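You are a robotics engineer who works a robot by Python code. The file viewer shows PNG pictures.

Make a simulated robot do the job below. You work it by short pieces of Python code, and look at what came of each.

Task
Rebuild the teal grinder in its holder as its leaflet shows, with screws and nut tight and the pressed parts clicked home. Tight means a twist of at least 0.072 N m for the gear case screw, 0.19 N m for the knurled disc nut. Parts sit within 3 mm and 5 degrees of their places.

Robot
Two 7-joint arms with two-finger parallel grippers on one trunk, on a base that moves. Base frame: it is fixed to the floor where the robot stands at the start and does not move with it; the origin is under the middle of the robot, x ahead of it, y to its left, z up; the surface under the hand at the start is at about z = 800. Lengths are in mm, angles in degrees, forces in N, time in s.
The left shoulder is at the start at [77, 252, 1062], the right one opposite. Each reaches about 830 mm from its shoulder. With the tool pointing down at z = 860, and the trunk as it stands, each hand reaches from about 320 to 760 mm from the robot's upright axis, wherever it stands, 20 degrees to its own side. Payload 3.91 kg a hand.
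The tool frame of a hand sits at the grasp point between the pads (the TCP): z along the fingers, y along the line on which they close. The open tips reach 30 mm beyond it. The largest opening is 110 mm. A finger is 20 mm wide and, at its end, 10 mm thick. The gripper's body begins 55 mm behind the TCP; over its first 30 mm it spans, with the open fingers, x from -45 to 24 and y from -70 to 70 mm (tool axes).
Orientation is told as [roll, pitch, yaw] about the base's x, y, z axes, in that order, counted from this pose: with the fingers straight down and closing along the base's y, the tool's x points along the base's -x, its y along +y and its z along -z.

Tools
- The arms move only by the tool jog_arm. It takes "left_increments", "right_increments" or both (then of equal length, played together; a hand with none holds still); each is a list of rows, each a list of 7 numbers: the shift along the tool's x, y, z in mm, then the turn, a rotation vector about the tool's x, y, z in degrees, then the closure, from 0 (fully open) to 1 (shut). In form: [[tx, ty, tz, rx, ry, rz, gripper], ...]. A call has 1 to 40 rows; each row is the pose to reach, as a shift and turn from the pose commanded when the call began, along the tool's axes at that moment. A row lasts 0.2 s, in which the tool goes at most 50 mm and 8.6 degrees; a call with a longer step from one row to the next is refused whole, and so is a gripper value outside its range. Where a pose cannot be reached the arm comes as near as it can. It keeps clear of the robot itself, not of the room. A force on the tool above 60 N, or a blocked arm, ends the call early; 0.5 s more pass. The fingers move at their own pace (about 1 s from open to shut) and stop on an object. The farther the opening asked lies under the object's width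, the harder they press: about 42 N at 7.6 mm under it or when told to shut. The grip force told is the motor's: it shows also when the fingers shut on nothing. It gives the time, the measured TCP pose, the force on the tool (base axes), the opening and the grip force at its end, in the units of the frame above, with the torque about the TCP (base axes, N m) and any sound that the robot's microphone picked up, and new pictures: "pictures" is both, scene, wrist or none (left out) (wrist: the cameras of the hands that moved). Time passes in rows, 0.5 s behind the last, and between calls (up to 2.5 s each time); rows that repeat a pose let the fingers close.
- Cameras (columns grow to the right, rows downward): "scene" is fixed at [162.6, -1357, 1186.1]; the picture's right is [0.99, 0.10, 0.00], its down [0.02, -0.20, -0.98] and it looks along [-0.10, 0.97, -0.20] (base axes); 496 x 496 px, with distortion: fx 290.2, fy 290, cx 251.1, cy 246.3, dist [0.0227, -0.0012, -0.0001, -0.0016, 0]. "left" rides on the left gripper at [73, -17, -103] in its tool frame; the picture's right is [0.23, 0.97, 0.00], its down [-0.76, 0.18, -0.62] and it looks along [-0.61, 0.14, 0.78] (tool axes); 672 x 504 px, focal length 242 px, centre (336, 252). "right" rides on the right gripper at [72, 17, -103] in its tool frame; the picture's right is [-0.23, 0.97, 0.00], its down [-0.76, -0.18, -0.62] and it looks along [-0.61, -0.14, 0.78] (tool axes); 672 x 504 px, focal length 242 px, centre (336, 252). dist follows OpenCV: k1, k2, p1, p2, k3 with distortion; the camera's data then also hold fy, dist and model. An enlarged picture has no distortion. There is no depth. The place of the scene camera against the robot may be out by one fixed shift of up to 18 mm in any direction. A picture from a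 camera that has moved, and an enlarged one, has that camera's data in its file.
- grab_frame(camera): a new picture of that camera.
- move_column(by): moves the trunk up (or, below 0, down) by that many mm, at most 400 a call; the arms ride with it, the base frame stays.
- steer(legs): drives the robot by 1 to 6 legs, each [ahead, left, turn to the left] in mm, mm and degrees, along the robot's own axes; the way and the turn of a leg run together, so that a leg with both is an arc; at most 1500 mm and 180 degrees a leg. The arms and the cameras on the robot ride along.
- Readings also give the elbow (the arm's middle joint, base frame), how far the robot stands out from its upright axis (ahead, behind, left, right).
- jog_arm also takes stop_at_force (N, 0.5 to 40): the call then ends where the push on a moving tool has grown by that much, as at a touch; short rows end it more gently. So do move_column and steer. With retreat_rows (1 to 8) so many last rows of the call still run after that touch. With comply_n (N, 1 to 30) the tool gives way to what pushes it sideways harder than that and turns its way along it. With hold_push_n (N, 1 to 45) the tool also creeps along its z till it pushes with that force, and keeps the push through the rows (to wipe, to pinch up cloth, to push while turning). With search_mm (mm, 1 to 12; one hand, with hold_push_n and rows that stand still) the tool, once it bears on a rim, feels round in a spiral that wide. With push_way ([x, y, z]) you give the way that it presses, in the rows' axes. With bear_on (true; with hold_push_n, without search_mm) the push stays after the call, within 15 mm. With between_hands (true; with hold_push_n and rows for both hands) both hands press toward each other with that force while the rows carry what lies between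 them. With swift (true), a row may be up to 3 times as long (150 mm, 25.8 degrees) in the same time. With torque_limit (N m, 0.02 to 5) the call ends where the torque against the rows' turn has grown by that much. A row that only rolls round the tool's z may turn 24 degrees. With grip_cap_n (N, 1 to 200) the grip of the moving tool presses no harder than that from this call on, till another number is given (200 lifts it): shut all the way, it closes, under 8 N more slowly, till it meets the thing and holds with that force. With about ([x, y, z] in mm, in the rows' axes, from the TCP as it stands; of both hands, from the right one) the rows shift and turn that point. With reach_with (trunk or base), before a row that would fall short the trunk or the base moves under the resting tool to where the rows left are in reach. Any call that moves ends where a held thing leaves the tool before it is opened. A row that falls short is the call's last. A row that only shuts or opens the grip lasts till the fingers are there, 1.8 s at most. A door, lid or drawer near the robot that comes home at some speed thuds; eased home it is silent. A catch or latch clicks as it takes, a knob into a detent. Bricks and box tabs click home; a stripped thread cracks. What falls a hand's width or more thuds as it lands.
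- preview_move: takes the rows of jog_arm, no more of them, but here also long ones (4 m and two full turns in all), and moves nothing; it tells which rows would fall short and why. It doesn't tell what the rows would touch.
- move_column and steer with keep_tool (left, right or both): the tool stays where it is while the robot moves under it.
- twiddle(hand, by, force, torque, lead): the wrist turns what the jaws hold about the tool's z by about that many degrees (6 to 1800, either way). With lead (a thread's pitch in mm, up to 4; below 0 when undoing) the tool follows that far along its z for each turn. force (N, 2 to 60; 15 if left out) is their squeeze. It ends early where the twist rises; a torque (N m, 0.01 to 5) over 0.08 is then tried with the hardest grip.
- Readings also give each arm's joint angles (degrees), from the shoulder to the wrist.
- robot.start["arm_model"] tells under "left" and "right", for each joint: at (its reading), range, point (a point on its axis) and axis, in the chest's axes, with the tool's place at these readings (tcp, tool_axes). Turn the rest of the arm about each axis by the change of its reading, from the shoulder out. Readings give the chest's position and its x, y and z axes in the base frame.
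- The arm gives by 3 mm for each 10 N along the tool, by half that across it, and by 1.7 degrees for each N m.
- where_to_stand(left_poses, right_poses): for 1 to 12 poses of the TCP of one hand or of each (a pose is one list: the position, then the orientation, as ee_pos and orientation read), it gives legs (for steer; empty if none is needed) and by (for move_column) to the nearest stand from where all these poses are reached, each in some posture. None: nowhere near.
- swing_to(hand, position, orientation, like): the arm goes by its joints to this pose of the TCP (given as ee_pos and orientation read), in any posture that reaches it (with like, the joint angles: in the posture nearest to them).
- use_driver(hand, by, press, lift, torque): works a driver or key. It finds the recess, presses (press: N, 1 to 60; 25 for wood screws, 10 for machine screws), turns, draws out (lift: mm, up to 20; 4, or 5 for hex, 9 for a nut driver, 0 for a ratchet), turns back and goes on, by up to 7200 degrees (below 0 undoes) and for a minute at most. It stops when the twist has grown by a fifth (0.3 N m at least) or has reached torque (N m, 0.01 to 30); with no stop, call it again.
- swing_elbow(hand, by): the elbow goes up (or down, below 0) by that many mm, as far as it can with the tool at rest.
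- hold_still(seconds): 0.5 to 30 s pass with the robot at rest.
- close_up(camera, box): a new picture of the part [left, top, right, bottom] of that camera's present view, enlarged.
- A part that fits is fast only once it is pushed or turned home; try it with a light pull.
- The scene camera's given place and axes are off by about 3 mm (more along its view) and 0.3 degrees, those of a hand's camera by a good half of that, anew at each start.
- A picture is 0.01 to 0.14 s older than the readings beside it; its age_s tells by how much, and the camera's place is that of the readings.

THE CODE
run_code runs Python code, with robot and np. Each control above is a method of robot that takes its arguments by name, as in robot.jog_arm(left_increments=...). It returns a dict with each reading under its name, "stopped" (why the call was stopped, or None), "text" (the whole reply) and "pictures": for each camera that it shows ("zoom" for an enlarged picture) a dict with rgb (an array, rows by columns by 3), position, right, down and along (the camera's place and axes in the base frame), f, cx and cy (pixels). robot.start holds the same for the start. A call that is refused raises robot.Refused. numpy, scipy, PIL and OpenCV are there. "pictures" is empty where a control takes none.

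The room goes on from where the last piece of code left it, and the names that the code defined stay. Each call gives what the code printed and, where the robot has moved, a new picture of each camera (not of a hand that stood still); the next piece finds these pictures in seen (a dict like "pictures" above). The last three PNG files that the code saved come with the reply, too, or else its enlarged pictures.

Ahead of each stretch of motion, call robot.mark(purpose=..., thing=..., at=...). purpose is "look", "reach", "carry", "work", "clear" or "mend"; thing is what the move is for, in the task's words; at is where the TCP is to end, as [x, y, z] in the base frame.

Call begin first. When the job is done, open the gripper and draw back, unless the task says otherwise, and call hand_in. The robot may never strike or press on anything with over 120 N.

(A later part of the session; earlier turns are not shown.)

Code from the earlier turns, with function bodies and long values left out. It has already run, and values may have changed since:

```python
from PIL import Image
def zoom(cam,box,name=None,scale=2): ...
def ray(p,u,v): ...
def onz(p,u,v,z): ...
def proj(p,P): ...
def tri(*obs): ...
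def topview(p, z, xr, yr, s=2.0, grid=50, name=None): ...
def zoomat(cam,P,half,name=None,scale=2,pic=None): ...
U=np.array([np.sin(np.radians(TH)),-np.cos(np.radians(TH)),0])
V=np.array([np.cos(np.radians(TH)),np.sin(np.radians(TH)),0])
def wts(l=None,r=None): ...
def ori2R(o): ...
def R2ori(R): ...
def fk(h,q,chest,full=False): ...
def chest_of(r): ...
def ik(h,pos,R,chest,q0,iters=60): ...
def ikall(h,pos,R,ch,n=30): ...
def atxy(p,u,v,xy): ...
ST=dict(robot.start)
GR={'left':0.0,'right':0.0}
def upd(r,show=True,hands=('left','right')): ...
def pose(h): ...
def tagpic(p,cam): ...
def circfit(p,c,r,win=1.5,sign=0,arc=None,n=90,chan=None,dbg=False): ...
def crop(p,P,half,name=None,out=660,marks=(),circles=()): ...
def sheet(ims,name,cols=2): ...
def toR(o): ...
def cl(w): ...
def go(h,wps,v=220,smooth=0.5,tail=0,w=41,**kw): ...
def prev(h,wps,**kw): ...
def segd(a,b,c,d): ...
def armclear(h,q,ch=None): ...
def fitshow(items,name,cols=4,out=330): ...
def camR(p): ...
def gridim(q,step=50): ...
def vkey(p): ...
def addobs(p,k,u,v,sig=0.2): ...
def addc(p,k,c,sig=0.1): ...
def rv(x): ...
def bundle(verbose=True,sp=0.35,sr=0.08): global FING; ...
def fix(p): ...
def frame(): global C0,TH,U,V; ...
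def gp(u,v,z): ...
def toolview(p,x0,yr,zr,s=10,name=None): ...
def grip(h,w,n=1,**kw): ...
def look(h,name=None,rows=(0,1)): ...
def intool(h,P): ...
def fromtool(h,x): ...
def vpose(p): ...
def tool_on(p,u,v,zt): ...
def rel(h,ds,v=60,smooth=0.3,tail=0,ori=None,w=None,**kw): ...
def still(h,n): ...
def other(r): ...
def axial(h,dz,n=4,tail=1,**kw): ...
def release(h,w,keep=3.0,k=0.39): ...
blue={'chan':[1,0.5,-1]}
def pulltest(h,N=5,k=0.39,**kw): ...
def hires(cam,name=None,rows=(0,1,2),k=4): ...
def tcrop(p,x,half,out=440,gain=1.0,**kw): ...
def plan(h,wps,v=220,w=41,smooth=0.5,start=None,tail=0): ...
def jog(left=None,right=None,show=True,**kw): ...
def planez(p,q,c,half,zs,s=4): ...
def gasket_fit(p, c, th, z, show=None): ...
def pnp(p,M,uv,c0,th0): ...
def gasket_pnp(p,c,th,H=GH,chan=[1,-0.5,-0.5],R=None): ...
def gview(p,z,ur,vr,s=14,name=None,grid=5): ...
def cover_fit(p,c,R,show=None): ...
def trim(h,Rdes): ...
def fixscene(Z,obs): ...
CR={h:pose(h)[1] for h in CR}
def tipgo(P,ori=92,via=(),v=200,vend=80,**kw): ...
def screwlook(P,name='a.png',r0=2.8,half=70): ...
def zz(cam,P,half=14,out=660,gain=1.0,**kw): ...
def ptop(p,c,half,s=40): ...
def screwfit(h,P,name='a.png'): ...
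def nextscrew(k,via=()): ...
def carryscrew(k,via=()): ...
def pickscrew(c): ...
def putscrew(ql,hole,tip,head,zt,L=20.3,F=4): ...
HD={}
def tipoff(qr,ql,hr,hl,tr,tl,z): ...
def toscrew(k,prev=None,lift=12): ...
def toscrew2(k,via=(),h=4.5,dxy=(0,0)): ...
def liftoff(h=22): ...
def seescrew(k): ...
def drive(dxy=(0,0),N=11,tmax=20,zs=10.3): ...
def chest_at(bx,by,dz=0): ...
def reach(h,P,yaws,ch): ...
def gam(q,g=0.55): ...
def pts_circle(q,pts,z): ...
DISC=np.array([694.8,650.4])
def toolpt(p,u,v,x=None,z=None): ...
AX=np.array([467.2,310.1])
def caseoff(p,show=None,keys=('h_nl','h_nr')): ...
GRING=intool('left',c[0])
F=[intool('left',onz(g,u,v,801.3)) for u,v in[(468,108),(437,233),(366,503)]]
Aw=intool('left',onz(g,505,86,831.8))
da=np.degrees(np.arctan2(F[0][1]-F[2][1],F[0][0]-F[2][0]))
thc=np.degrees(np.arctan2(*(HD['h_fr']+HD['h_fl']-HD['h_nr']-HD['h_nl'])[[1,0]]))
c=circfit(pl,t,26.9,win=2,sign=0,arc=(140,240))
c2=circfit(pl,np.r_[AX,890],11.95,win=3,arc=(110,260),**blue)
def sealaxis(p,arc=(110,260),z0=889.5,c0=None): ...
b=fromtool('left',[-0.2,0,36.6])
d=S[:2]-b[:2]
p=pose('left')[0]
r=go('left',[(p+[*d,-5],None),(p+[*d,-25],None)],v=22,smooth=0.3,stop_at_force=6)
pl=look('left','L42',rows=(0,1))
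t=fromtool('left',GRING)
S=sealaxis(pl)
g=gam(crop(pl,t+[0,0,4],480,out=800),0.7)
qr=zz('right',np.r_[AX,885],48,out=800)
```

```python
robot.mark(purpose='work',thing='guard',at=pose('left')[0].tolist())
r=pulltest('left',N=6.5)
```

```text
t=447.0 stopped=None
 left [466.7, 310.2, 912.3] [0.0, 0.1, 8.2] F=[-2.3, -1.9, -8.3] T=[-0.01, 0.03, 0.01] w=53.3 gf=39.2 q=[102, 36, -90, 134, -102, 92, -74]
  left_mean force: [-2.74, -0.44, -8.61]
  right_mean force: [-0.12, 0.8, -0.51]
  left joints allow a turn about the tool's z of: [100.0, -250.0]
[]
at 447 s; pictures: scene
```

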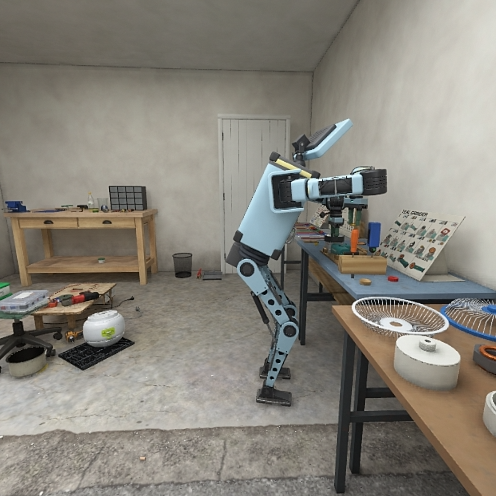

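```python
robot.mark(purpose='clear',thing='guard',at=[470,325,975])
r=jog(left=[[0,0,2.6,0,0,0,GR['left']],[0,0,2.8,0,0,0,cl(64)]],show=False);other(r)
p=pose('left')[0];psi=60;DG=DISC+11.5*np.array([np.cos(np.radians(psi)),np.sin(np.radians(psi))])
wl=[(p+[0,0,30],None,None,110),(p+[3,12,60],None),([640,590,930],50,105),([*DG,885],psi,110),([*DG,866],psi,110,70)]
ll=plan('left',wl,v=230,smooth=0.4)
wr=[([480,270,990],30),([*AX,972],30,None,120),([*AX,958],30,None,50)]
rr=still('right',5)+plan('right',wr,v=160,smooth=0.5)
n=max(len(rr),len(ll));print(len(rr),len(ll));print(robot.preview_move(left_increments=ll+[ll[-1]]*(n-len(ll)),right_increments=rr+[rr[-1]]*(n-len(rr)))['text'])
robot.mark(purpose='carry',thing='flange',at=[*AX,958])
r=jog(left=ll,right=rr);other(r)
pr=look('right','R24',rows=(0,1));pl=look('left','L43',rows=(0,1))
FT=np.array([0.3,-0.25,26.9]);t=fromtool('right',FT);c=circfit(pr,t,19,win=2,chan=(-1,-.5,1.5));print('flange',c,intool('right',c[0]))
S=sealaxis(pr,arc=(160,260),z0=889.3);print('seal',S)
cd=circfit(pl,np.r_[DISC,801.5],40.4,win=4,chan=(-1,0,1),arc=(130,350));print('disc',cd)
qr=crop(pr,np.r_[AX,905],330,circles=[(S,11.95),(c[0],c[1])]);ql=crop(pl,cd[0],520,circles=[(cd[0],cd[1]),(cd[0],50)]);sheet([qr,ql],'a.png')
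```

```text
[]
16 15
every row is in reach
t=451.4 stopped=None
 left [701.0, 660.6, 865.3] [0.2, 0.1, 60.0] F=[-0.5, 0.1, 0.2] T=[-0.03, -0.01, 0.01] w=110.1 gf=0.1 q=[100, 57, -84, 72, -96, 81, -105]
 right [465.2, 310.7, 959.1] [0.2, 0.1, 30.4] F=[-0.3, -0.2, -1.2] T=[0.01, -0.01, -0.04] w=36.2 gf=40.9 q=[116, -6, -93, 102, 91, -87, 77]
  left joints allow a turn about the tool's z of: [60.0, -270.0]
  right joints allow a turn about the tool's z of: [90.0, -250.0]
[]
flange (array([465.05506485, 310.57483651, 932.19985579]), np.float64(18.971450582335443), 0.06597424085011958) [ 0.14139563 -0.12851296 26.90014725]
seal [466.95594944 310.9312698  891.4588577 ]
disc (array([692.14853494, 652.1695142 , 801.5       ]), np.float64(40.185135280152195), 0.0017095907426076607)
at 451 s; pictures: scene, right, left, a.png
```

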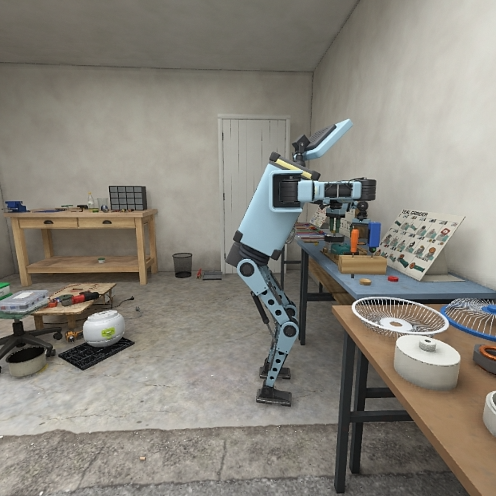

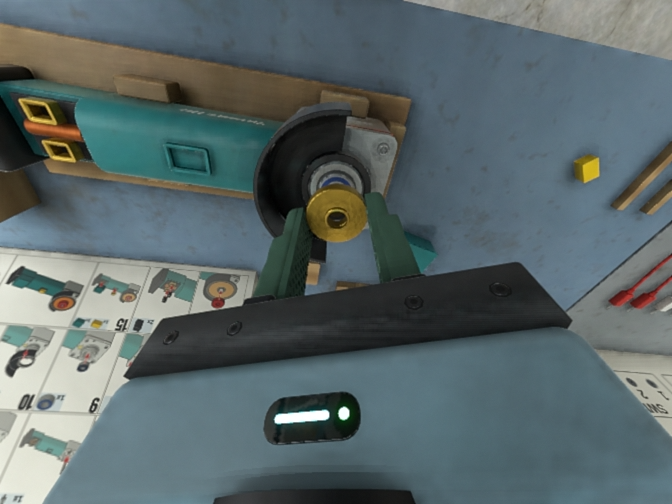

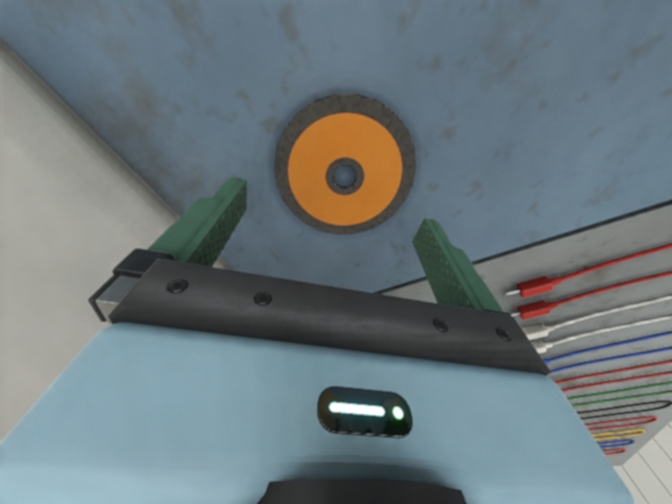

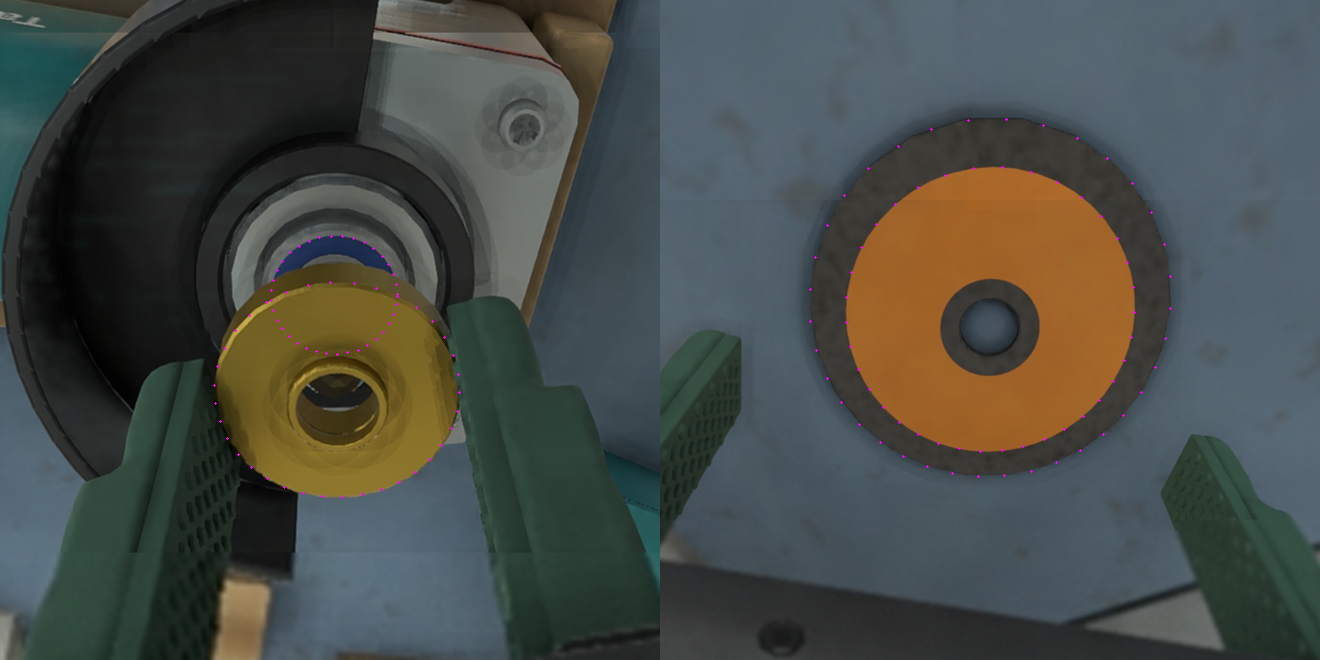

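```python
OFFC=np.array([0,0.]);d=caseoff(pr,keys=('h_nl',));print('by screw',AX+d)
print(circfit(pr,np.r_[AX,889.3],11.95,win=3,arc=(150,265),**blue))
print(circfit(pr,np.r_[AX,884.9],27,win=2,arc=(100,300),sign=0))
F=[onz(qr,u,v,878.2) for u,v in[(377,0),(360,132),(297,493),(293,555)]];print(np.round(F,1),np.degrees(np.arctan2(*(F[2]-F[0])[[1,0]])))
q=crop(pr,np.r_[AX,905],170,out=800,circles=[(np.r_[AX+d,919],4.95),(np.r_[AX+d,886.5],19.6),(np.r_[AX+d,889.3],11.95)]);Image.fromarray(q['im']).save('a.png')
print('disc rim',circfit(pl,cd[0],50,win=1.5,sign=1),'hole',circfit(pl,cd[0],8.3,win=1.5,sign=-1,arc=(150,330)),'hub',circfit(pr,fromtool('right',[0.1,-0.1,24.4]),7.8,win=1,sign=0))
```

```text
0 [432.2  336.04 874.5 ] [431.96 337.38 874.5 ] 2.87 0.03
by screw [466.95632911 311.43679246]
(array([467.89546345, 311.22380762, 889.3       ]), np.float64(12.095189743985836), 0.020334860576369698)
(array([467.96178896, 311.5449205 , 884.9       ]), np.float64(27.155904289040425), 0.06452329341240315)
[[419.2 303.8 878.2]
 [440.4 307.7 878.2]
 [522.3 318.9 878.2]
 [540.8 323.1 878.2]] 8.350988389399278
disc rim (array([692.12159669, 651.81200454, 801.5       ]), np.float64(49.874437154282646), 0.07580686288675409) hole (array([692.7897999 , 652.40595556, 801.5       ]), np.float64(8.07985723581218), 0.16195497490696112) hub (array([465.09881748, 310.19817989, 934.70001128]), np.float64(7.145513319136044), 0.10658560340444267)
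at 451 s; pictures: c.png, a.png
```

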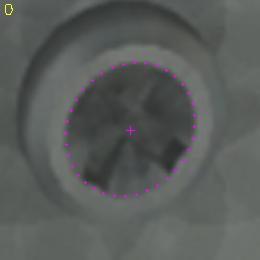

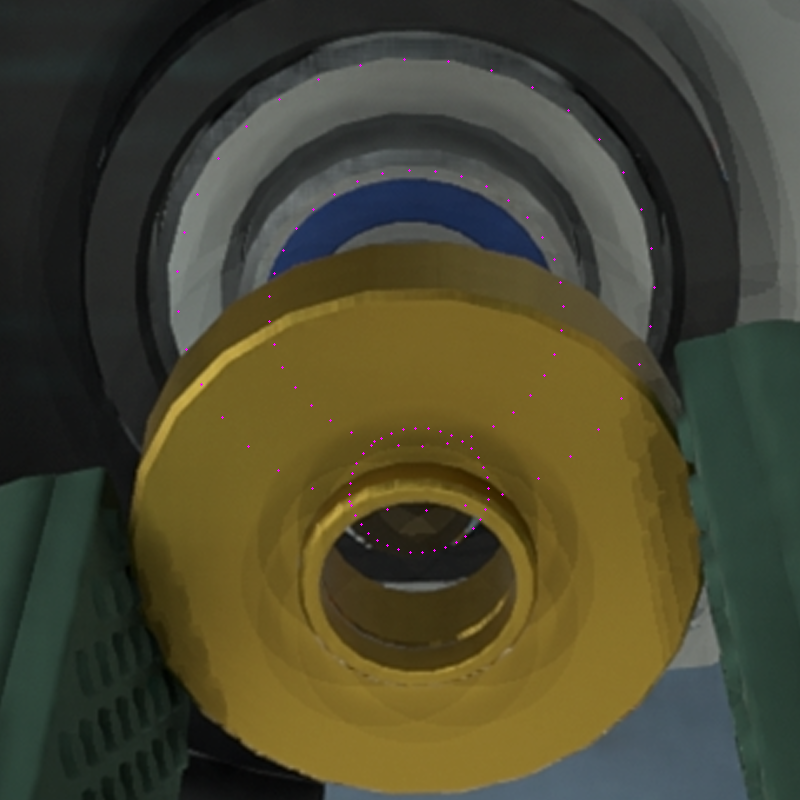

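```python
DG=np.array([692.1,652.0])+11.5*np.array([.5,.866])
p=pose('right')[0];robot.mark(purpose='carry',thing='flange',at=[467.2,311.3,923])
rr=plan('right',[(p+[2.0,0.6,-3],None),(p+[2.0,0.6,-40],None)],v=23,smooth=0.3)
ll=plan('left',[([*DG,857],None),([*DG,833.5],None)],v=24,smooth=0.3)
r=jog(left=ll,right=rr,stop_at_force=7);other(r)
print('flange bottom',fromtool('right',[0,0,33.3]))
pr=look('right','R25',rows=(0,1));pl=look('left','L44',rows=(0,1))
t=fromtool('right',FT);c=circfit(pr,t,19,win=2,chan=(-1,-.5,1.5));print('flange',c,intool('right',c[0]))
cd=circfit(pl,np.r_[692.1,652,801.5],40.2,win=4,chan=(-1,0,1),arc=(130,350));print('disc',cd,intool('left',cd[0]))
qr=crop(pr,t,260);ql=crop(pl,cd[0],560,circles=[(cd[0],cd[1]),(cd[0],50)]);sheet([qr,ql],'a.png')
```

```text
t=454.1 stopped=stopped in row 11 (right hand): the force on the tool changed by as much as was asked; the commanded pose now lies on the row's line, as far along as the tool got
 left [698.1, 660.2, 832.4] [0.2, 0.1, 60.0] F=[0.5, 0.3, -0.6] T=[0.0, 0.03, 0.01] w=110.1 gf=0.1 q=[96, 56, -85, 71, -96, 77, -105]
 right [467.3, 309.8, 923.1] [0.2, 0.0, 30.4] F=[-0.2, -0.4, 0.0] T=[0.01, -0.01, 0.01] w=36.2 gf=41.0 q=[113, -6, -96, 101, 88, -84, 77]
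  left joints allow a turn about the tool's z of: [60.0, -280.0]
  right joints allow a turn about the tool's z of: [90.0, -240.0]
  stopped in row 11 (right hand): the force on the tool changed by as much as was asked; the commanded pose now lies on the row's line, as far along as the tool got
["stopped in row 11 (right hand): the force on the tool changed by as much as was asked; the commanded pose now lies on the row's line, as far along as the tool got"]
flange bottom [467.2411793  309.90025746 889.80020287]
flange (array([467.26012755, 309.57973267, 896.19929122]), np.float64(19.00520576764461), 0.0672061596505209) [ 0.14585324 -0.26370674 26.89995215]
disc (array([691.87942061, 650.48623158, 801.5       ]), np.float64(39.88987870412225), 2.03488629917783e-14) [11.46871172  0.42236117 30.92172646]
at 454 s; pictures: scene, right, left, a.png
```

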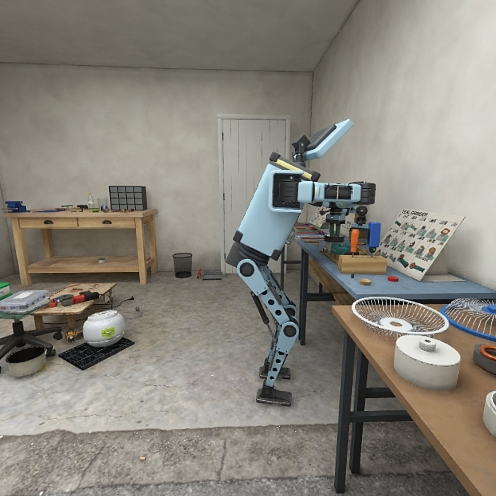

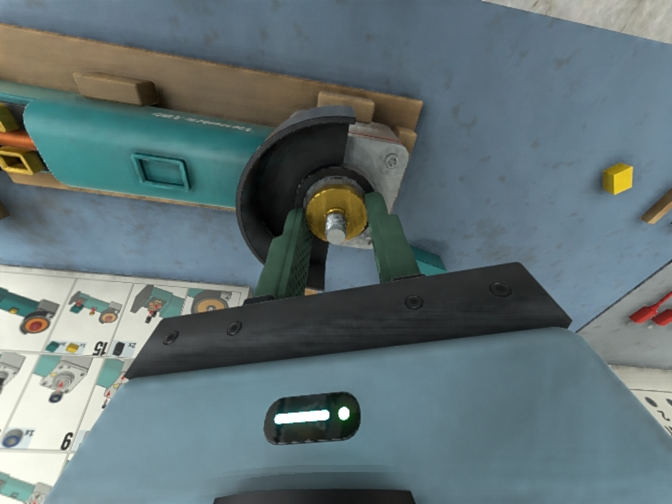

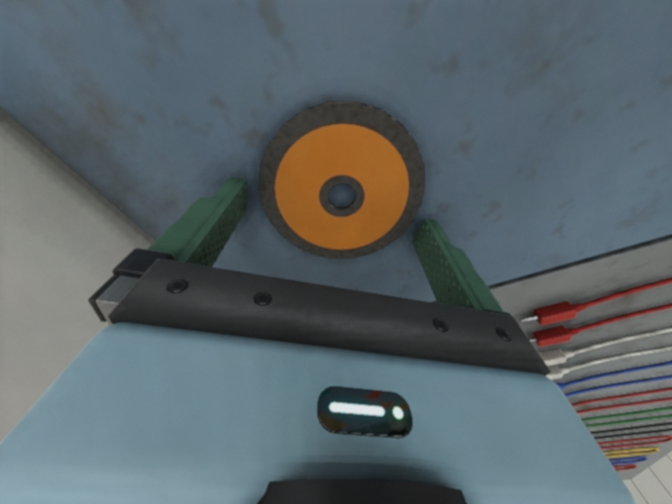

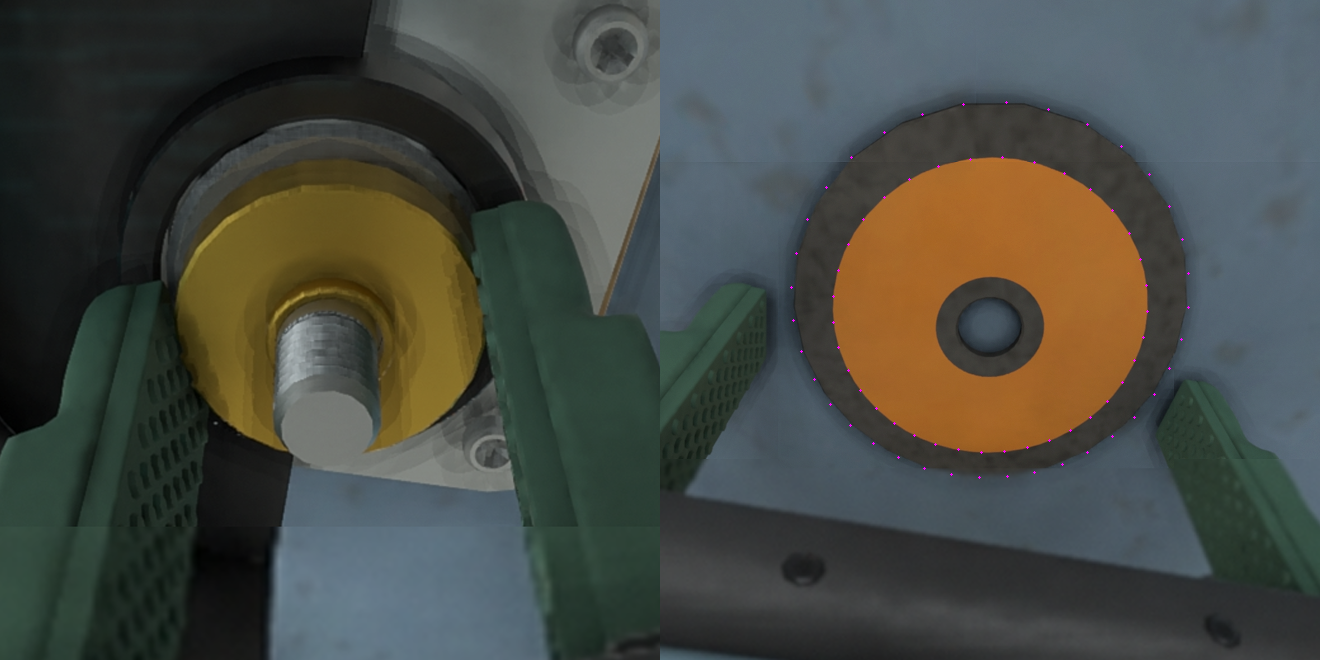

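```python
robot.mark(purpose='work',thing='flange',at=[467.3,309.8,923])
r=axial('right',7,n=3,tail=1)
r=release('right',48)
robot.mark(purpose='reach',thing='disc',at=[698,660.3,830.5])
r=jog(left=[[0,0.4,d,0,0,0,0] for d in(1.5,3,4.5,6)],stop_at_force=3);other(r)
pl=look('left','L45',rows=(0,1))
cd=circfit(pl,np.r_[691.9,650.5,801.5],40,win=3,chan=(-1,0,1),arc=(130,350));print('disc',cd,intool('left',cd[0]))
ql=crop(pl,cd[0],560,out=900);Image.fromarray(ql['im']).save('a.png')
```

```text
t=454.9 stopped=None
 right [467.3, 309.7, 923.0] [-0.1, 0.0, 30.3] F=[2.8, -5.4, 17.0] T=[-0.12, -0.07, 0.01] w=36.2 gf=41.3 q=[113, -6, -96, 101, 87, -84, 77]
  right joints allow a turn about the tool's z of: [90.0, -240.0]
[]
t=455.8 stopped=None
 right [465.1, 311.4, 920.4] [-0.1, 0.0, 30.3] F=[0.5, 0.5, 0.3] T=[0.01, 0.02, 0.01] w=48.2 gf=0.1 q=[113, -6, -97, 101, 87, -84, 77]
  right joints allow a turn about the tool's z of: [90.0, -240.0]
[]
t=457.3 stopped=stopped in row 4 (left hand): the force on the tool changed by as much as was asked; the commanded pose now lies on the row's line, as far along as the tool got
 left [699.5, 662.0, 830.9] [0.2, 0.1, 60.0] F=[0.1, 0.1, 0.7] T=[-0.02, -0.01, 0.01] w=110.1 gf=0.1 q=[96, 56, -85, 70, -96, 77, -106]
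  left joints allow a turn about the tool's z of: [60.0, -280.0]
  stopped in row 4 (left hand): the force on the tool changed by as much as was asked; the commanded pose now lies on the row's line, as far along as the tool got
["stopped in row 4 (left hand): the force on the tool changed by as much as was asked; the commanded pose now lies on the row's line, as far along as the tool got"]
disc (array([693.55884684, 652.38733821, 801.5       ]), np.float64(40.56026665215891), 0.0075419686348126335) [11.24405603  0.2361628  29.42067298]
at 457 s; pictures: scene, right, left, a.png
```

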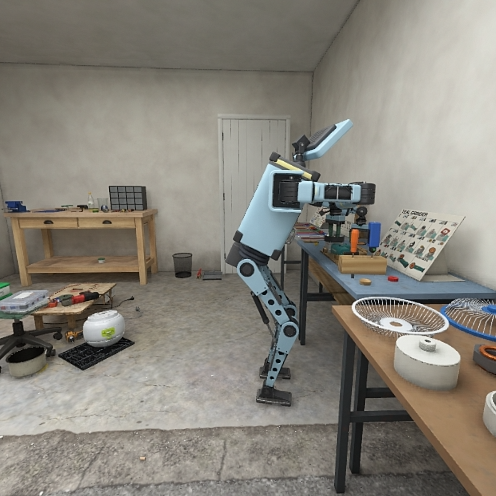

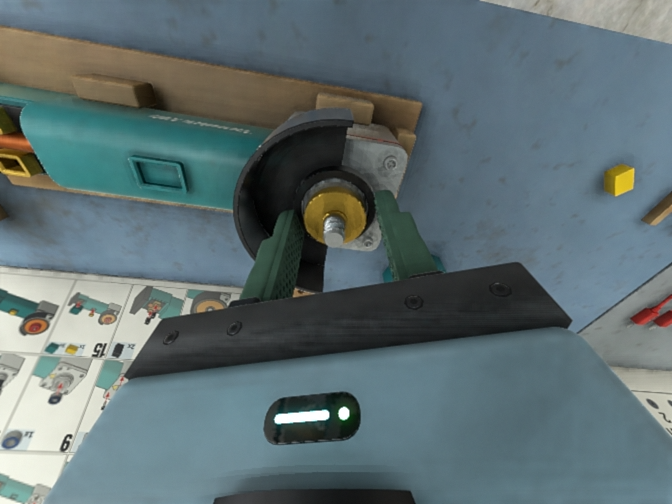

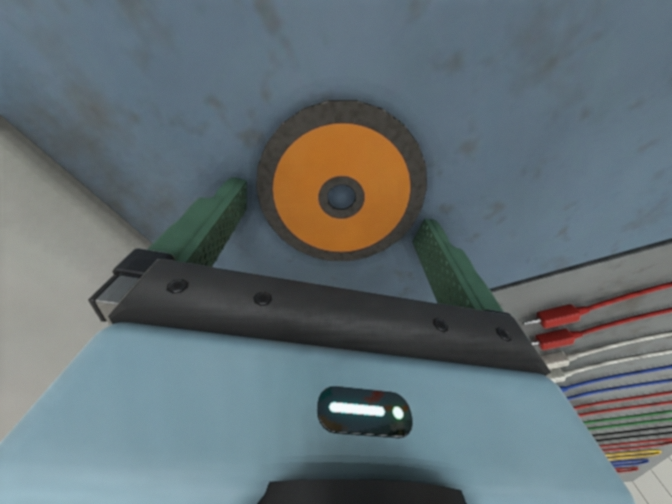

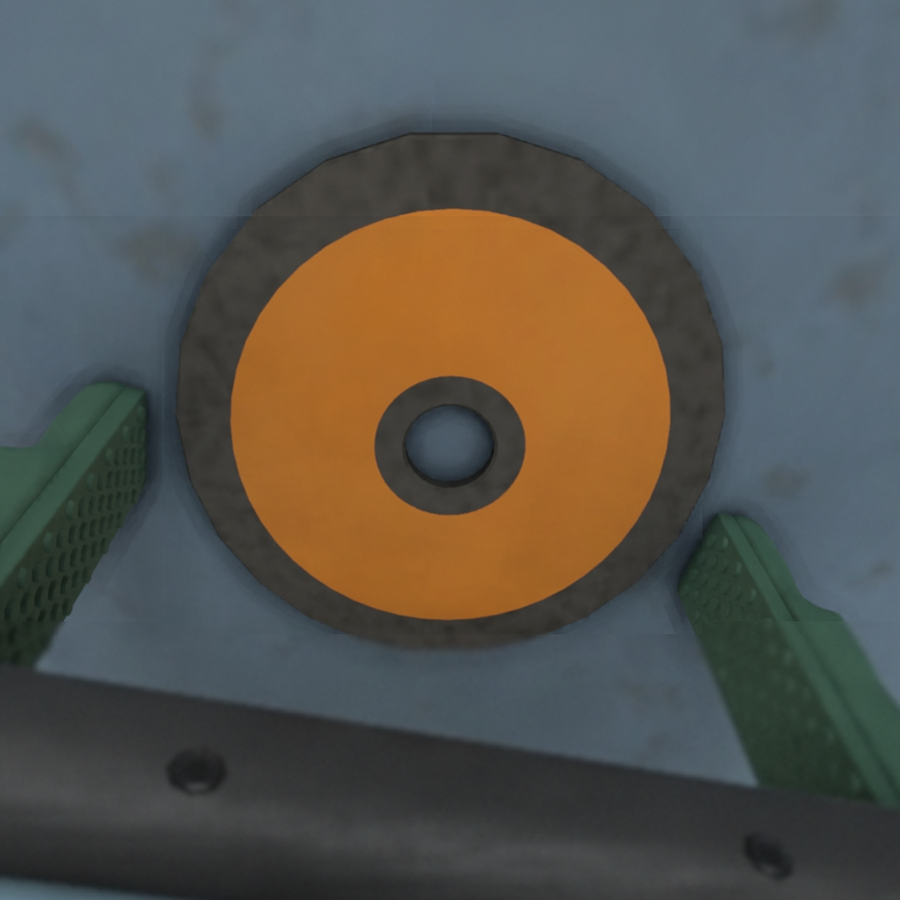

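```python
print(toolpt(ql,147,393,z=31.3),toolpt(ql,722,515,z=31.3),toolpt(ql,680,590,z=31.3))
r=jog(left=[[0.4,0.2,0,0,0,0,cl(104)],[0.4,0.2,0,0,0,0,cl(88)]]);other(r)
pl=look('left','L46',rows=(0,1))
cd=circfit(pl,fromtool('left',[11,0,29.3]),40.5,win=3,chan=(-1,0,1),arc=(130,350));print('disc',cd,intool('left',cd[0]))
ql=crop(pl,cd[0],560,out=900);Image.fromarray(ql['im']).save('a.png')
```

```text
[  8.9 -55.6  31.3] [ 8.9 57.2 31.3] [-10.4  56.8  31.3]
t=458.2 stopped=None
 left [698.1, 660.4, 828.8] [0.2, 0.1, 60.0] F=[-0.8, -0.2, 0.1] T=[-0.02, -0.03, 0.0] w=98.3 gf=41.7 q=[96, 56, -85, 71, -96, 77, -105]
  left joints allow a turn about the tool's z of: [60.0, -280.0]
[]
disc (array([693.04776515, 651.83879809, 799.51942174]), np.float64(40.4943008558653), 0.01035442258124671) [ 9.88921640e+00 -7.50650079e-03  2.92980351e+01]
at 458 s; pictures: scene, left, a.png
```

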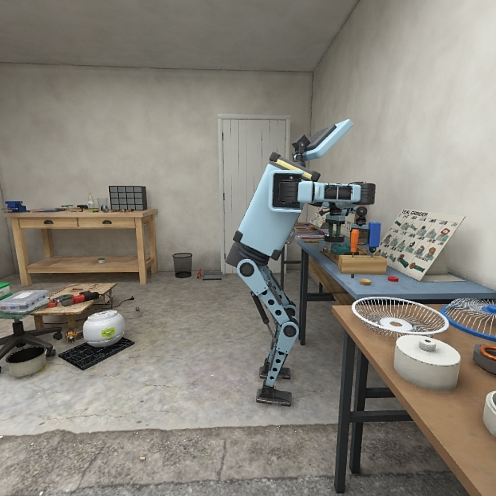

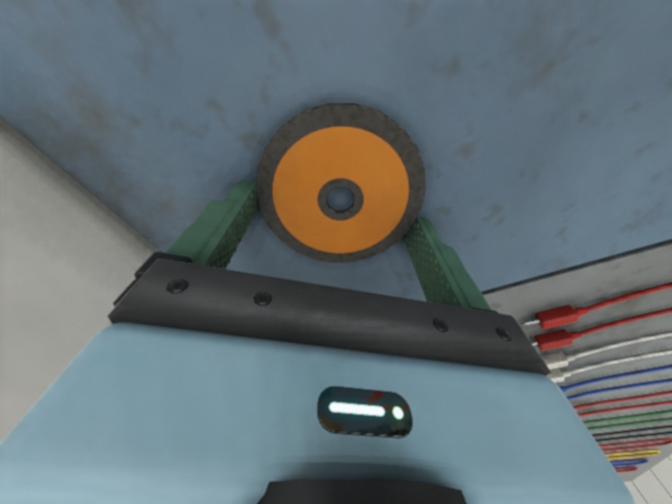

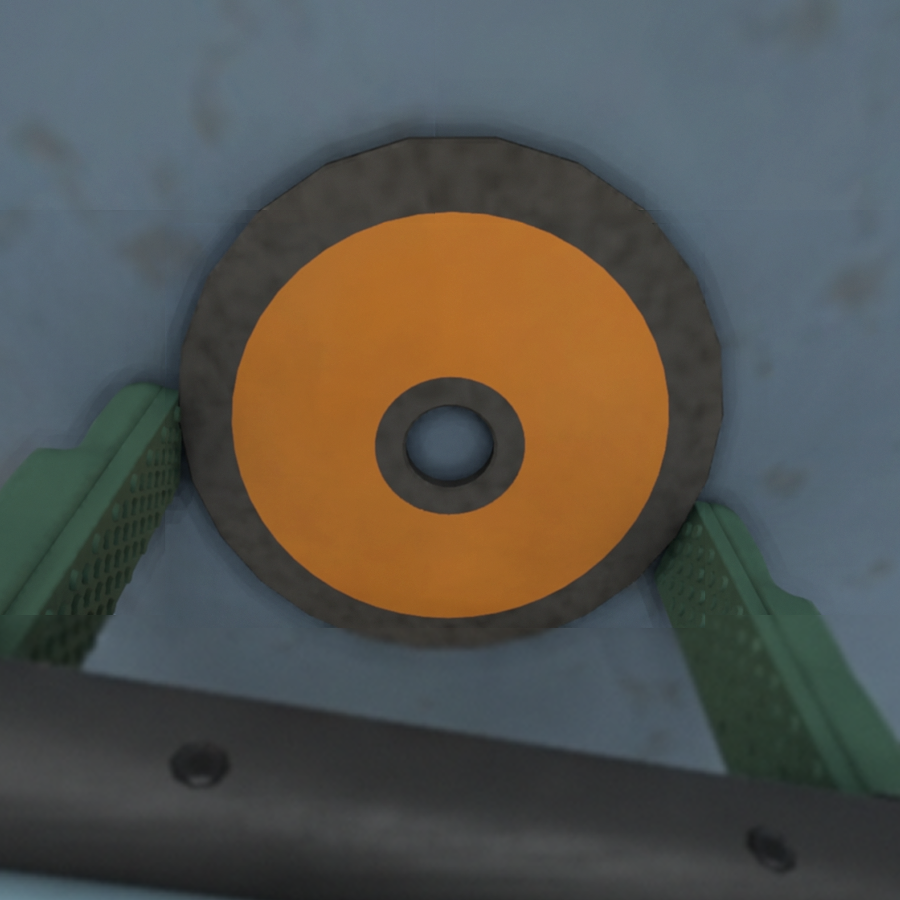

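```python
DT=np.array([9.9,0,29.3]);NUT=np.array([630.3,-155.1])
p=pose('right')[0]
wr=[(p+[0,0,30],None,None,110),(p+[4,-12,62],None),([535,110,1060],38,54),([590,-30,1092],48),([634,-150,1070],58),([632,-157,930],60,54),([*NUT,868],60,54,110)]
rr=plan('right',wr,v=240,smooth=0.4)
q=np.array(ST['right_joint angles']);ch=chest_of(ST)
for w in wr+[([*NUT,833],60)]:
    R=CR['right'] if w[1] is None else toR(w[1]);q,e,m,el=ik('right',np.array(w[0],float),R,ch,q,iters=12);print(np.round(w[0]),round(e,1),armclear('right',q))
p=pose('left')[0];TD=AX-(9.9+1.0)*U[:2]
wl=[(p+[0,0,22],None,None,60),([660,610,900],68,None,150),([520,420,972],92),([*TD,976],98.4,None,130),([*TD,959],98.4,None,50)]
ll=plan('left',wl,v=180,smooth=0.5)
n=max(len(rr),len(ll));print(len(rr),len(ll));print(robot.preview_move(left_increments=ll+[ll[-1]]*(n-len(ll)),right_increments=rr+[rr[-1]]*(n-len(rr)))['text'])
```

```text
[465. 311. 951.] 0.0 ([156, 176], array([ 529.,   10., 1163.]), array([ 465.,  311., 1141.]))
[469. 299. 983.] 0.0 ([171, 191], array([ 530.,   -3., 1185.]), array([ 469.,  299., 1173.]))
[ 535  110 1060] 0.0 ([217, 239], array([ 499., -195., 1218.]), array([ 535.,  110., 1250.]))
[ 590  -30 1092] 0.0 ([204, 254], array([ 435., -288., 1214.]), array([ 590.,  -30., 1282.]))
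[ 634 -150 1070] 0.0 ([218, 274], array([ 391., -328., 1194.]), array([ 634., -150., 1260.]))
[ 632 -157  930] 0.0 ([133, 191], array([ 382., -336., 1147.]), array([ 632., -157., 1120.]))
[ 630. -155.  868.] 0.0 ([124, 176], array([ 386., -332., 1123.]), array([ 630., -155., 1058.]))
[ 630. -155.  833.] 0.0 ([124, 172], array([ 389., -327., 1108.]), array([ 630., -155., 1023.]))
21 20
every row is in reach
at 458 s; pictures: scene
```

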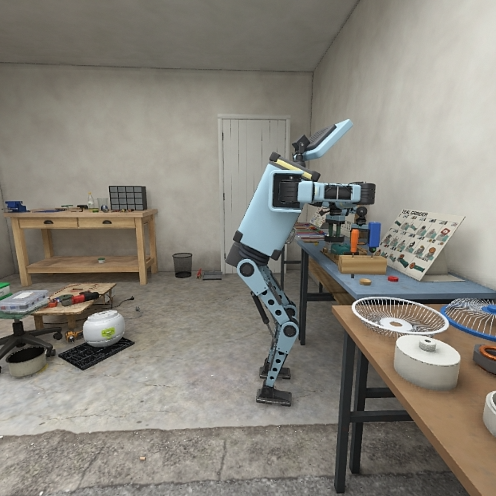

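```python
robot.mark(purpose='carry',thing='disc',at=[*TD,959])
r=jog(left=ll,right=rr);other(r)
pl=look('left','L47',rows=(0,1));pr=look('right','R26',rows=(0,1))
cd=circfit(pl,fromtool('left',DT),40.5,win=3,chan=(-1,0,1),arc=(170,380));print('disc',cd,intool('left',cd[0]))
ci=circfit(pl,fromtool('left',DT),13.9,win=2,chan=(1,0,-1));print('inner',ci,intool('left',ci[0]))
cn=circfit(pr,np.r_[NUT,809.7],19.65,win=3,chan=(-1,0,1));print('nut',cn)
ql=crop(pl,cd[0],560,out=900,circles=[(cd[0],cd[1]),(np.r_[AX,919],4.95),(np.r_[AX,908.7],56)]);gridim(ql,100);Image.fromarray(ql['im']).save('a.png')
```

```text
t=462.9 stopped=None
 left [465.6, 322.8, 961.4] [0.1, -0.1, 98.3] F=[0.0, -0.8, -1.0] T=[0.02, -0.02, 0.01] w=98.3 gf=42.0 q=[107, 38, -82, 137, -93, 97, 17]
 right [632.5, -154.4, 870.7] [0.3, 0.0, 60.2] F=[0.4, 0.5, -0.3] T=[0.01, -0.04, -0.01] w=53.5 gf=0.0 q=[102, 61, -89, 102, 82, -81, -19]
  left joints allow a turn about the tool's z of: [180.0, -150.0]
  right joints allow a turn about the tool's z of: [190.0, -150.0]
[]
disc (array([467.01481504, 312.94361984, 932.0828105 ]), np.float64(40.4761753380835), 0.01149154764162219) [ 1.00085326e+01 -2.83041184e-02  2.92997612e+01]
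inner (array([467.01102208, 312.95666559, 932.0828105 ]), np.float64(14.09771343207247), 0.009736989374888207) [ 9.99507602e+00 -2.64341684e-02  2.92997879e+01]
nut (array([ 629.79513023, -154.28273567,  809.7       ]), np.float64(19.817210984089673), 0.04173391234884059)
at 463 s; pictures: scene, right, left, a.png
```

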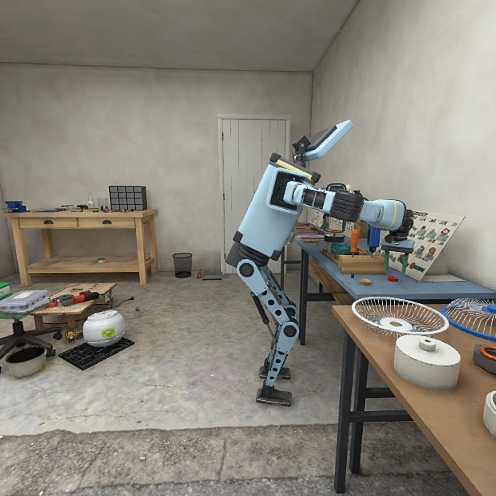

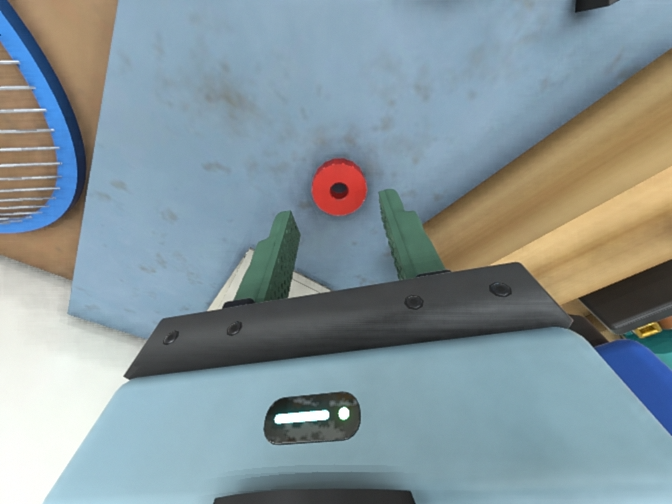

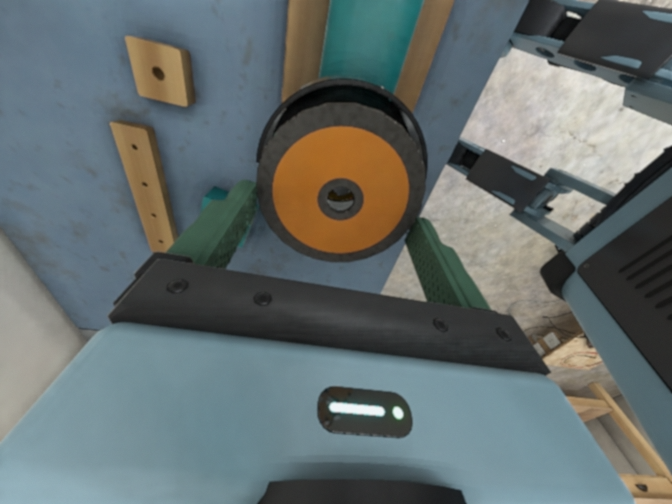

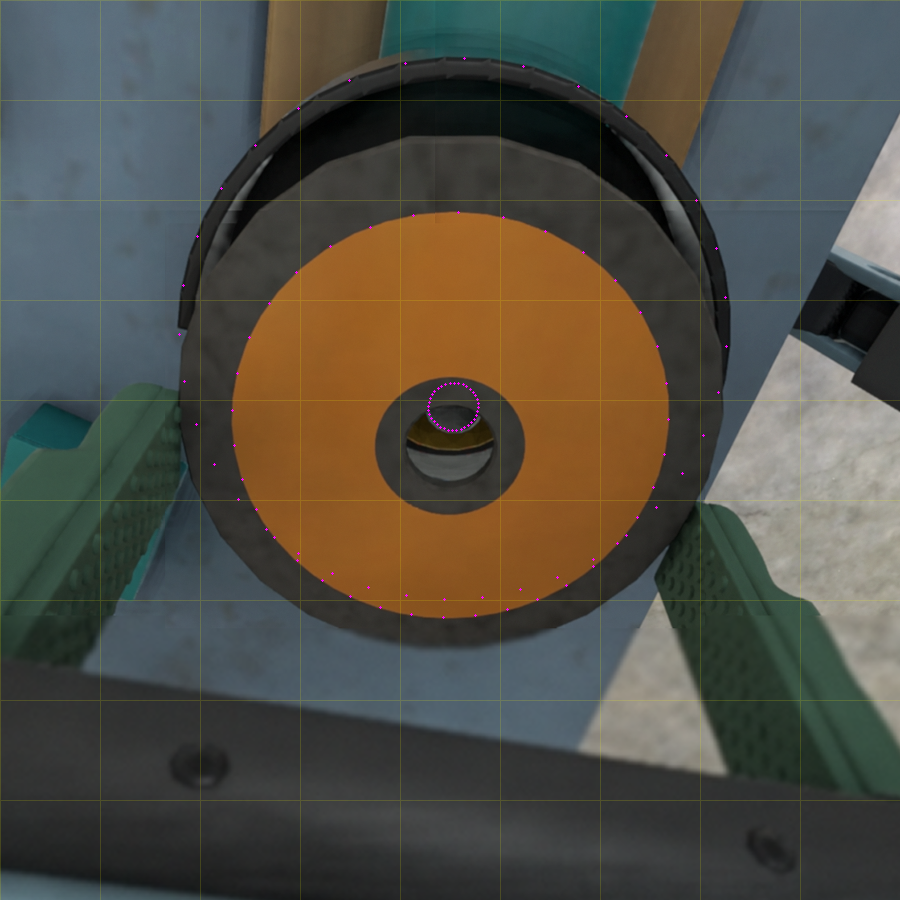

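```python
cw=circfit(pl,np.r_[AX,908.9],56,win=2,arc=(195,350),sign=1);print(cw)
p=pose('left')[0];d=np.array([466.8,311.1])-cd[0][:2];print(d)
robot.mark(purpose='carry',thing='disc',at=(p+[*d,-18]).tolist())
ll=plan('left',[(p+[*d,-5],None),(p+[*d,-17.5],None)],v=16,smooth=0.3)
rr=plan('right',[([629.8,-154.3,858],None),([629.8,-154.3,834.5],None)],v=25,smooth=0.3)
r=jog(left=ll,right=rr,stop_at_force=3);other(r)
pl=look('left','L48',rows=(0,1));pr=look('right','R27',rows=(1,))
cd=circfit(pl,fromtool('left',DT),40.5,win=3,chan=(-1,0,1),arc=(170,380));print('disc',cd,intool('left',cd[0]))
cs=circfit(pl,np.r_[AX,919],4.95,win=2,sign=0);print('spindle top',cs)
cw=circfit(pl,np.r_[AX,908.9],56,win=2,arc=(195,350),sign=1);print('wall',cw)
cn=circfit(pr,np.r_[NUT,809.7],19.65,win=3,chan=(-1,0,1));print('nut',cn,intool('right',cn[0]))
ql=crop(pl,cd[0],560,out=900,circles=[(cs[0],cs[1])]);gridim(ql,100);q2=zz('left',cd[0],22,out=900);sheet([ql,q2],'a.png')
```

```text
(array([466.93205063, 310.40384757, 908.9       ]), np.float64(56.53514425937091), 0.027795973688789548)
[-0.21481504 -1.84361984]
t=465.0 stopped=None
 left [464.2, 320.1, 945.5] [0.1, -0.1, 98.3] F=[-0.3, -0.2, -0.1] T=[-0.01, -0.01, 0.02] w=98.3 gf=41.9 q=[104, 37, -84, 136, -96, 96, 16]
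 right [630.4, -154.5, 833.2] [0.3, 0.1, 60.2] F=[0.6, -0.1, -0.1] T=[-0.04, -0.05, 0.0] w=53.5 gf=0.0 q=[98, 60, -91, 100, 79, -76, -19]
  left joints allow a turn about the tool's z of: [190.0, -160.0]
  right joints allow a turn about the tool's z of: [190.0, -150.0]
[]
disc (array([465.61096017, 310.2522602 , 916.1828105 ]), np.float64(40.48724168799768), 0.011771145637326452) [ 9.99942631e+00 -2.57369527e-02  2.92997815e+01]
spindle top (array([466.23896661, 309.54609283, 919.        ]), np.float64(6.113103635573156), 0.14250306416490002)
wall (array([465.89848518, 310.6674549 , 908.9       ]), np.float64(56.98197668636141), 0.02887438955023342)
nut (array([ 629.62446897, -154.51365915,  809.7       ]), np.float64(19.68220202248584), 0.038108685903129214) [ 0.35625584  0.54313307 23.50382359]
at 465 s; pictures: scene, right, left, a.png
```

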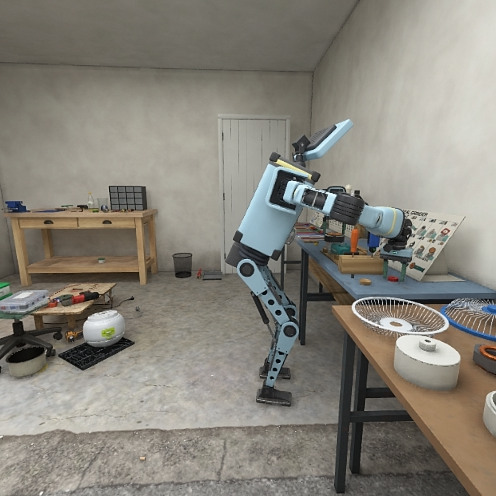

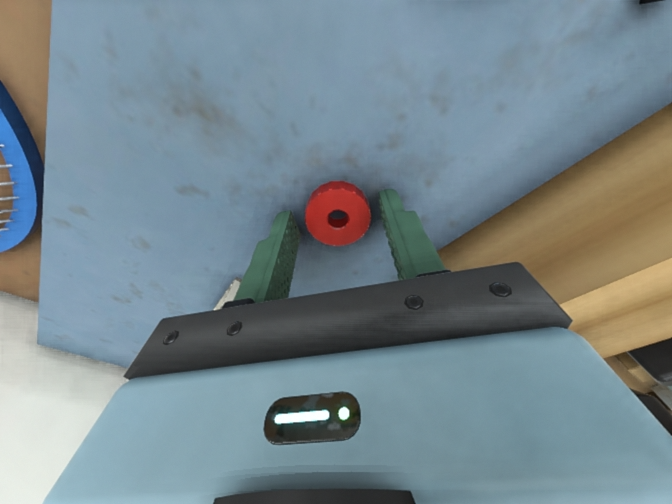

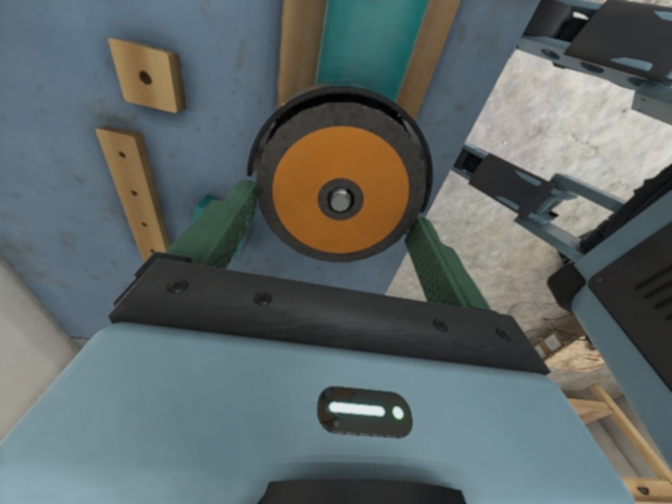

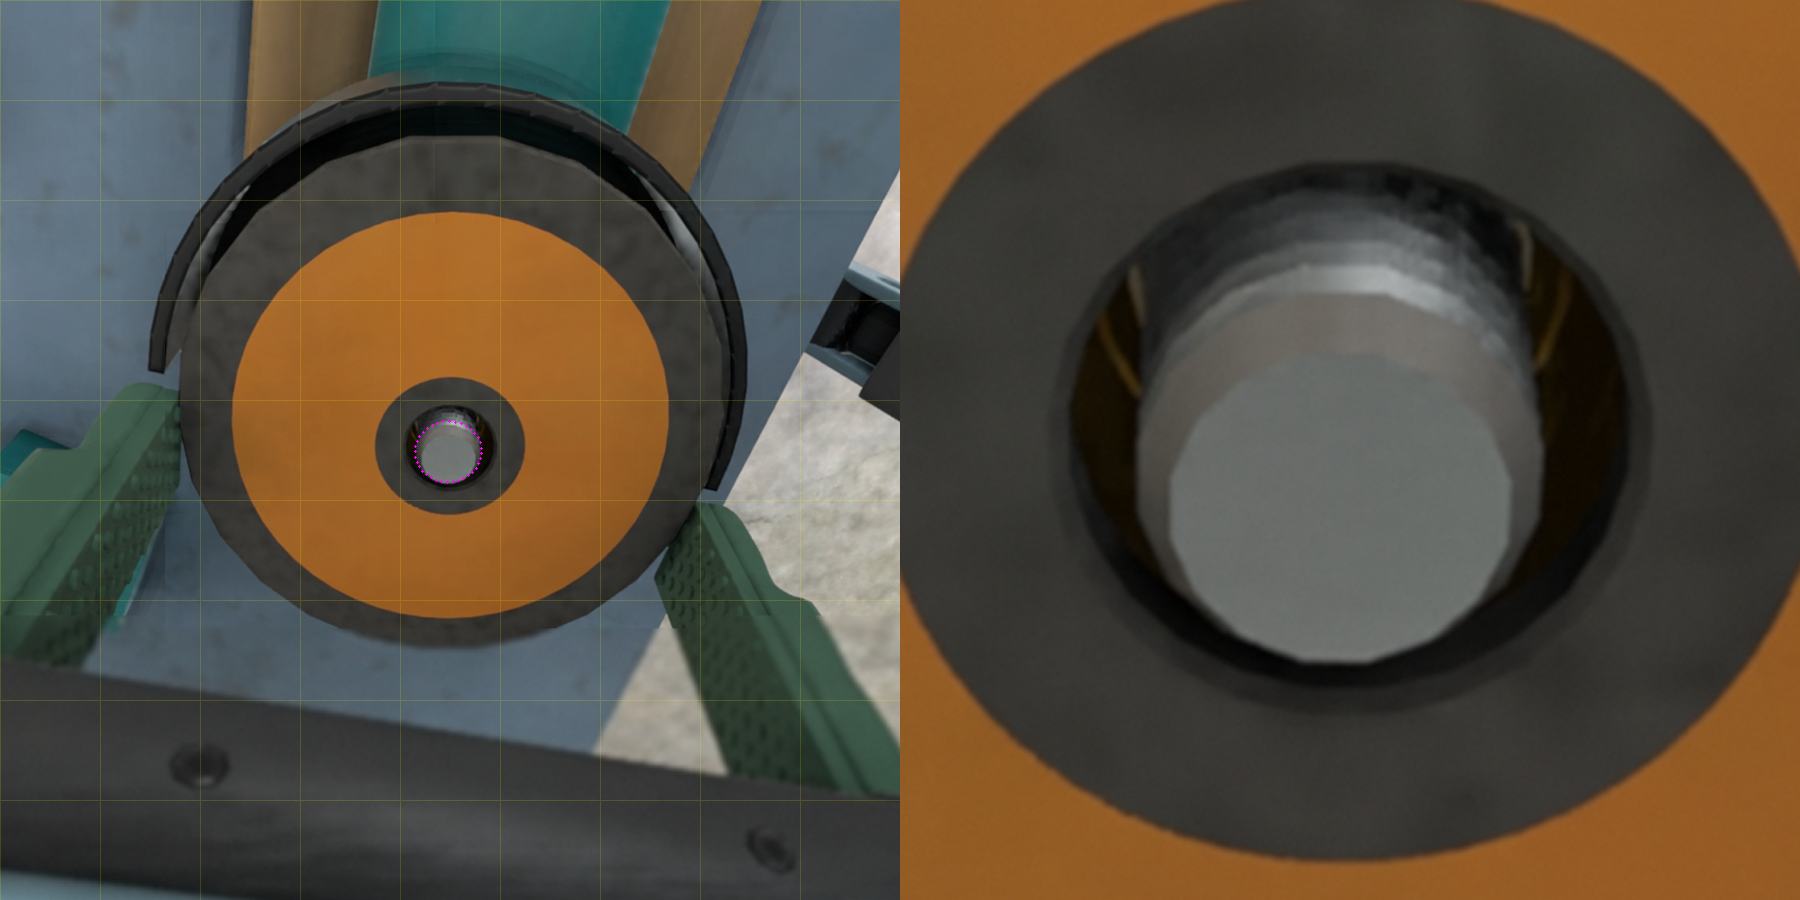

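```python
cs=circfit(q2,onz(q2,440,508,920),4.95,win=0.5,sign=0);o=q2['position'];S=o+(cs[0]-o)*4.95/cs[1];print(cs,S,intool('left',S))
for z in(908.9,910.4):print(z,intool('left',onz(ql,149,371,z)),intool('left',onz(ql,165,373,z)),intool('left',onz(ql,705,488,z)),intool('left',onz(ql,718,490,z)))
for zt in(29,27,10,4): print(zt,toolpt(ql,135,382,z=zt))
print(toolpt(ql,180,392,z=31.3),toolpt(ql,700,503,z=31.3))
```

```text
(array([465.91616769, 310.40179883, 920.        ]), np.float64(4.9579983151717375), 0.0107865525891359) [465.95913212 310.30226659 920.20927901] [ 9.99317698 -0.37045277 25.27271004]
908.9 [  9.52772883 -57.26960231  36.48352801] [  9.80515568 -54.37233751  36.48810049] [ 9.93728613 53.95503372 36.676937  ] [10.10650869 56.76322079 36.68154287]
910.4 [ 10.22039385 -56.8466796   34.98305265] [ 10.49486574 -53.98027443  34.98757643] [10.62558884 53.19327001 35.17440159] [10.79300895 55.97154626 35.1789584 ]
29 [ 10.4 -57.6  29. ]
27 [ 11.3 -57.   27. ]
10 [ 19.5 -51.9  10. ]
4 [ 22.4 -50.1   4. ]
[  9.2 -50.3  31.3] [ 9.  51.7 31.3]
at 465 s; pictures: none, as the robot has not moved
```

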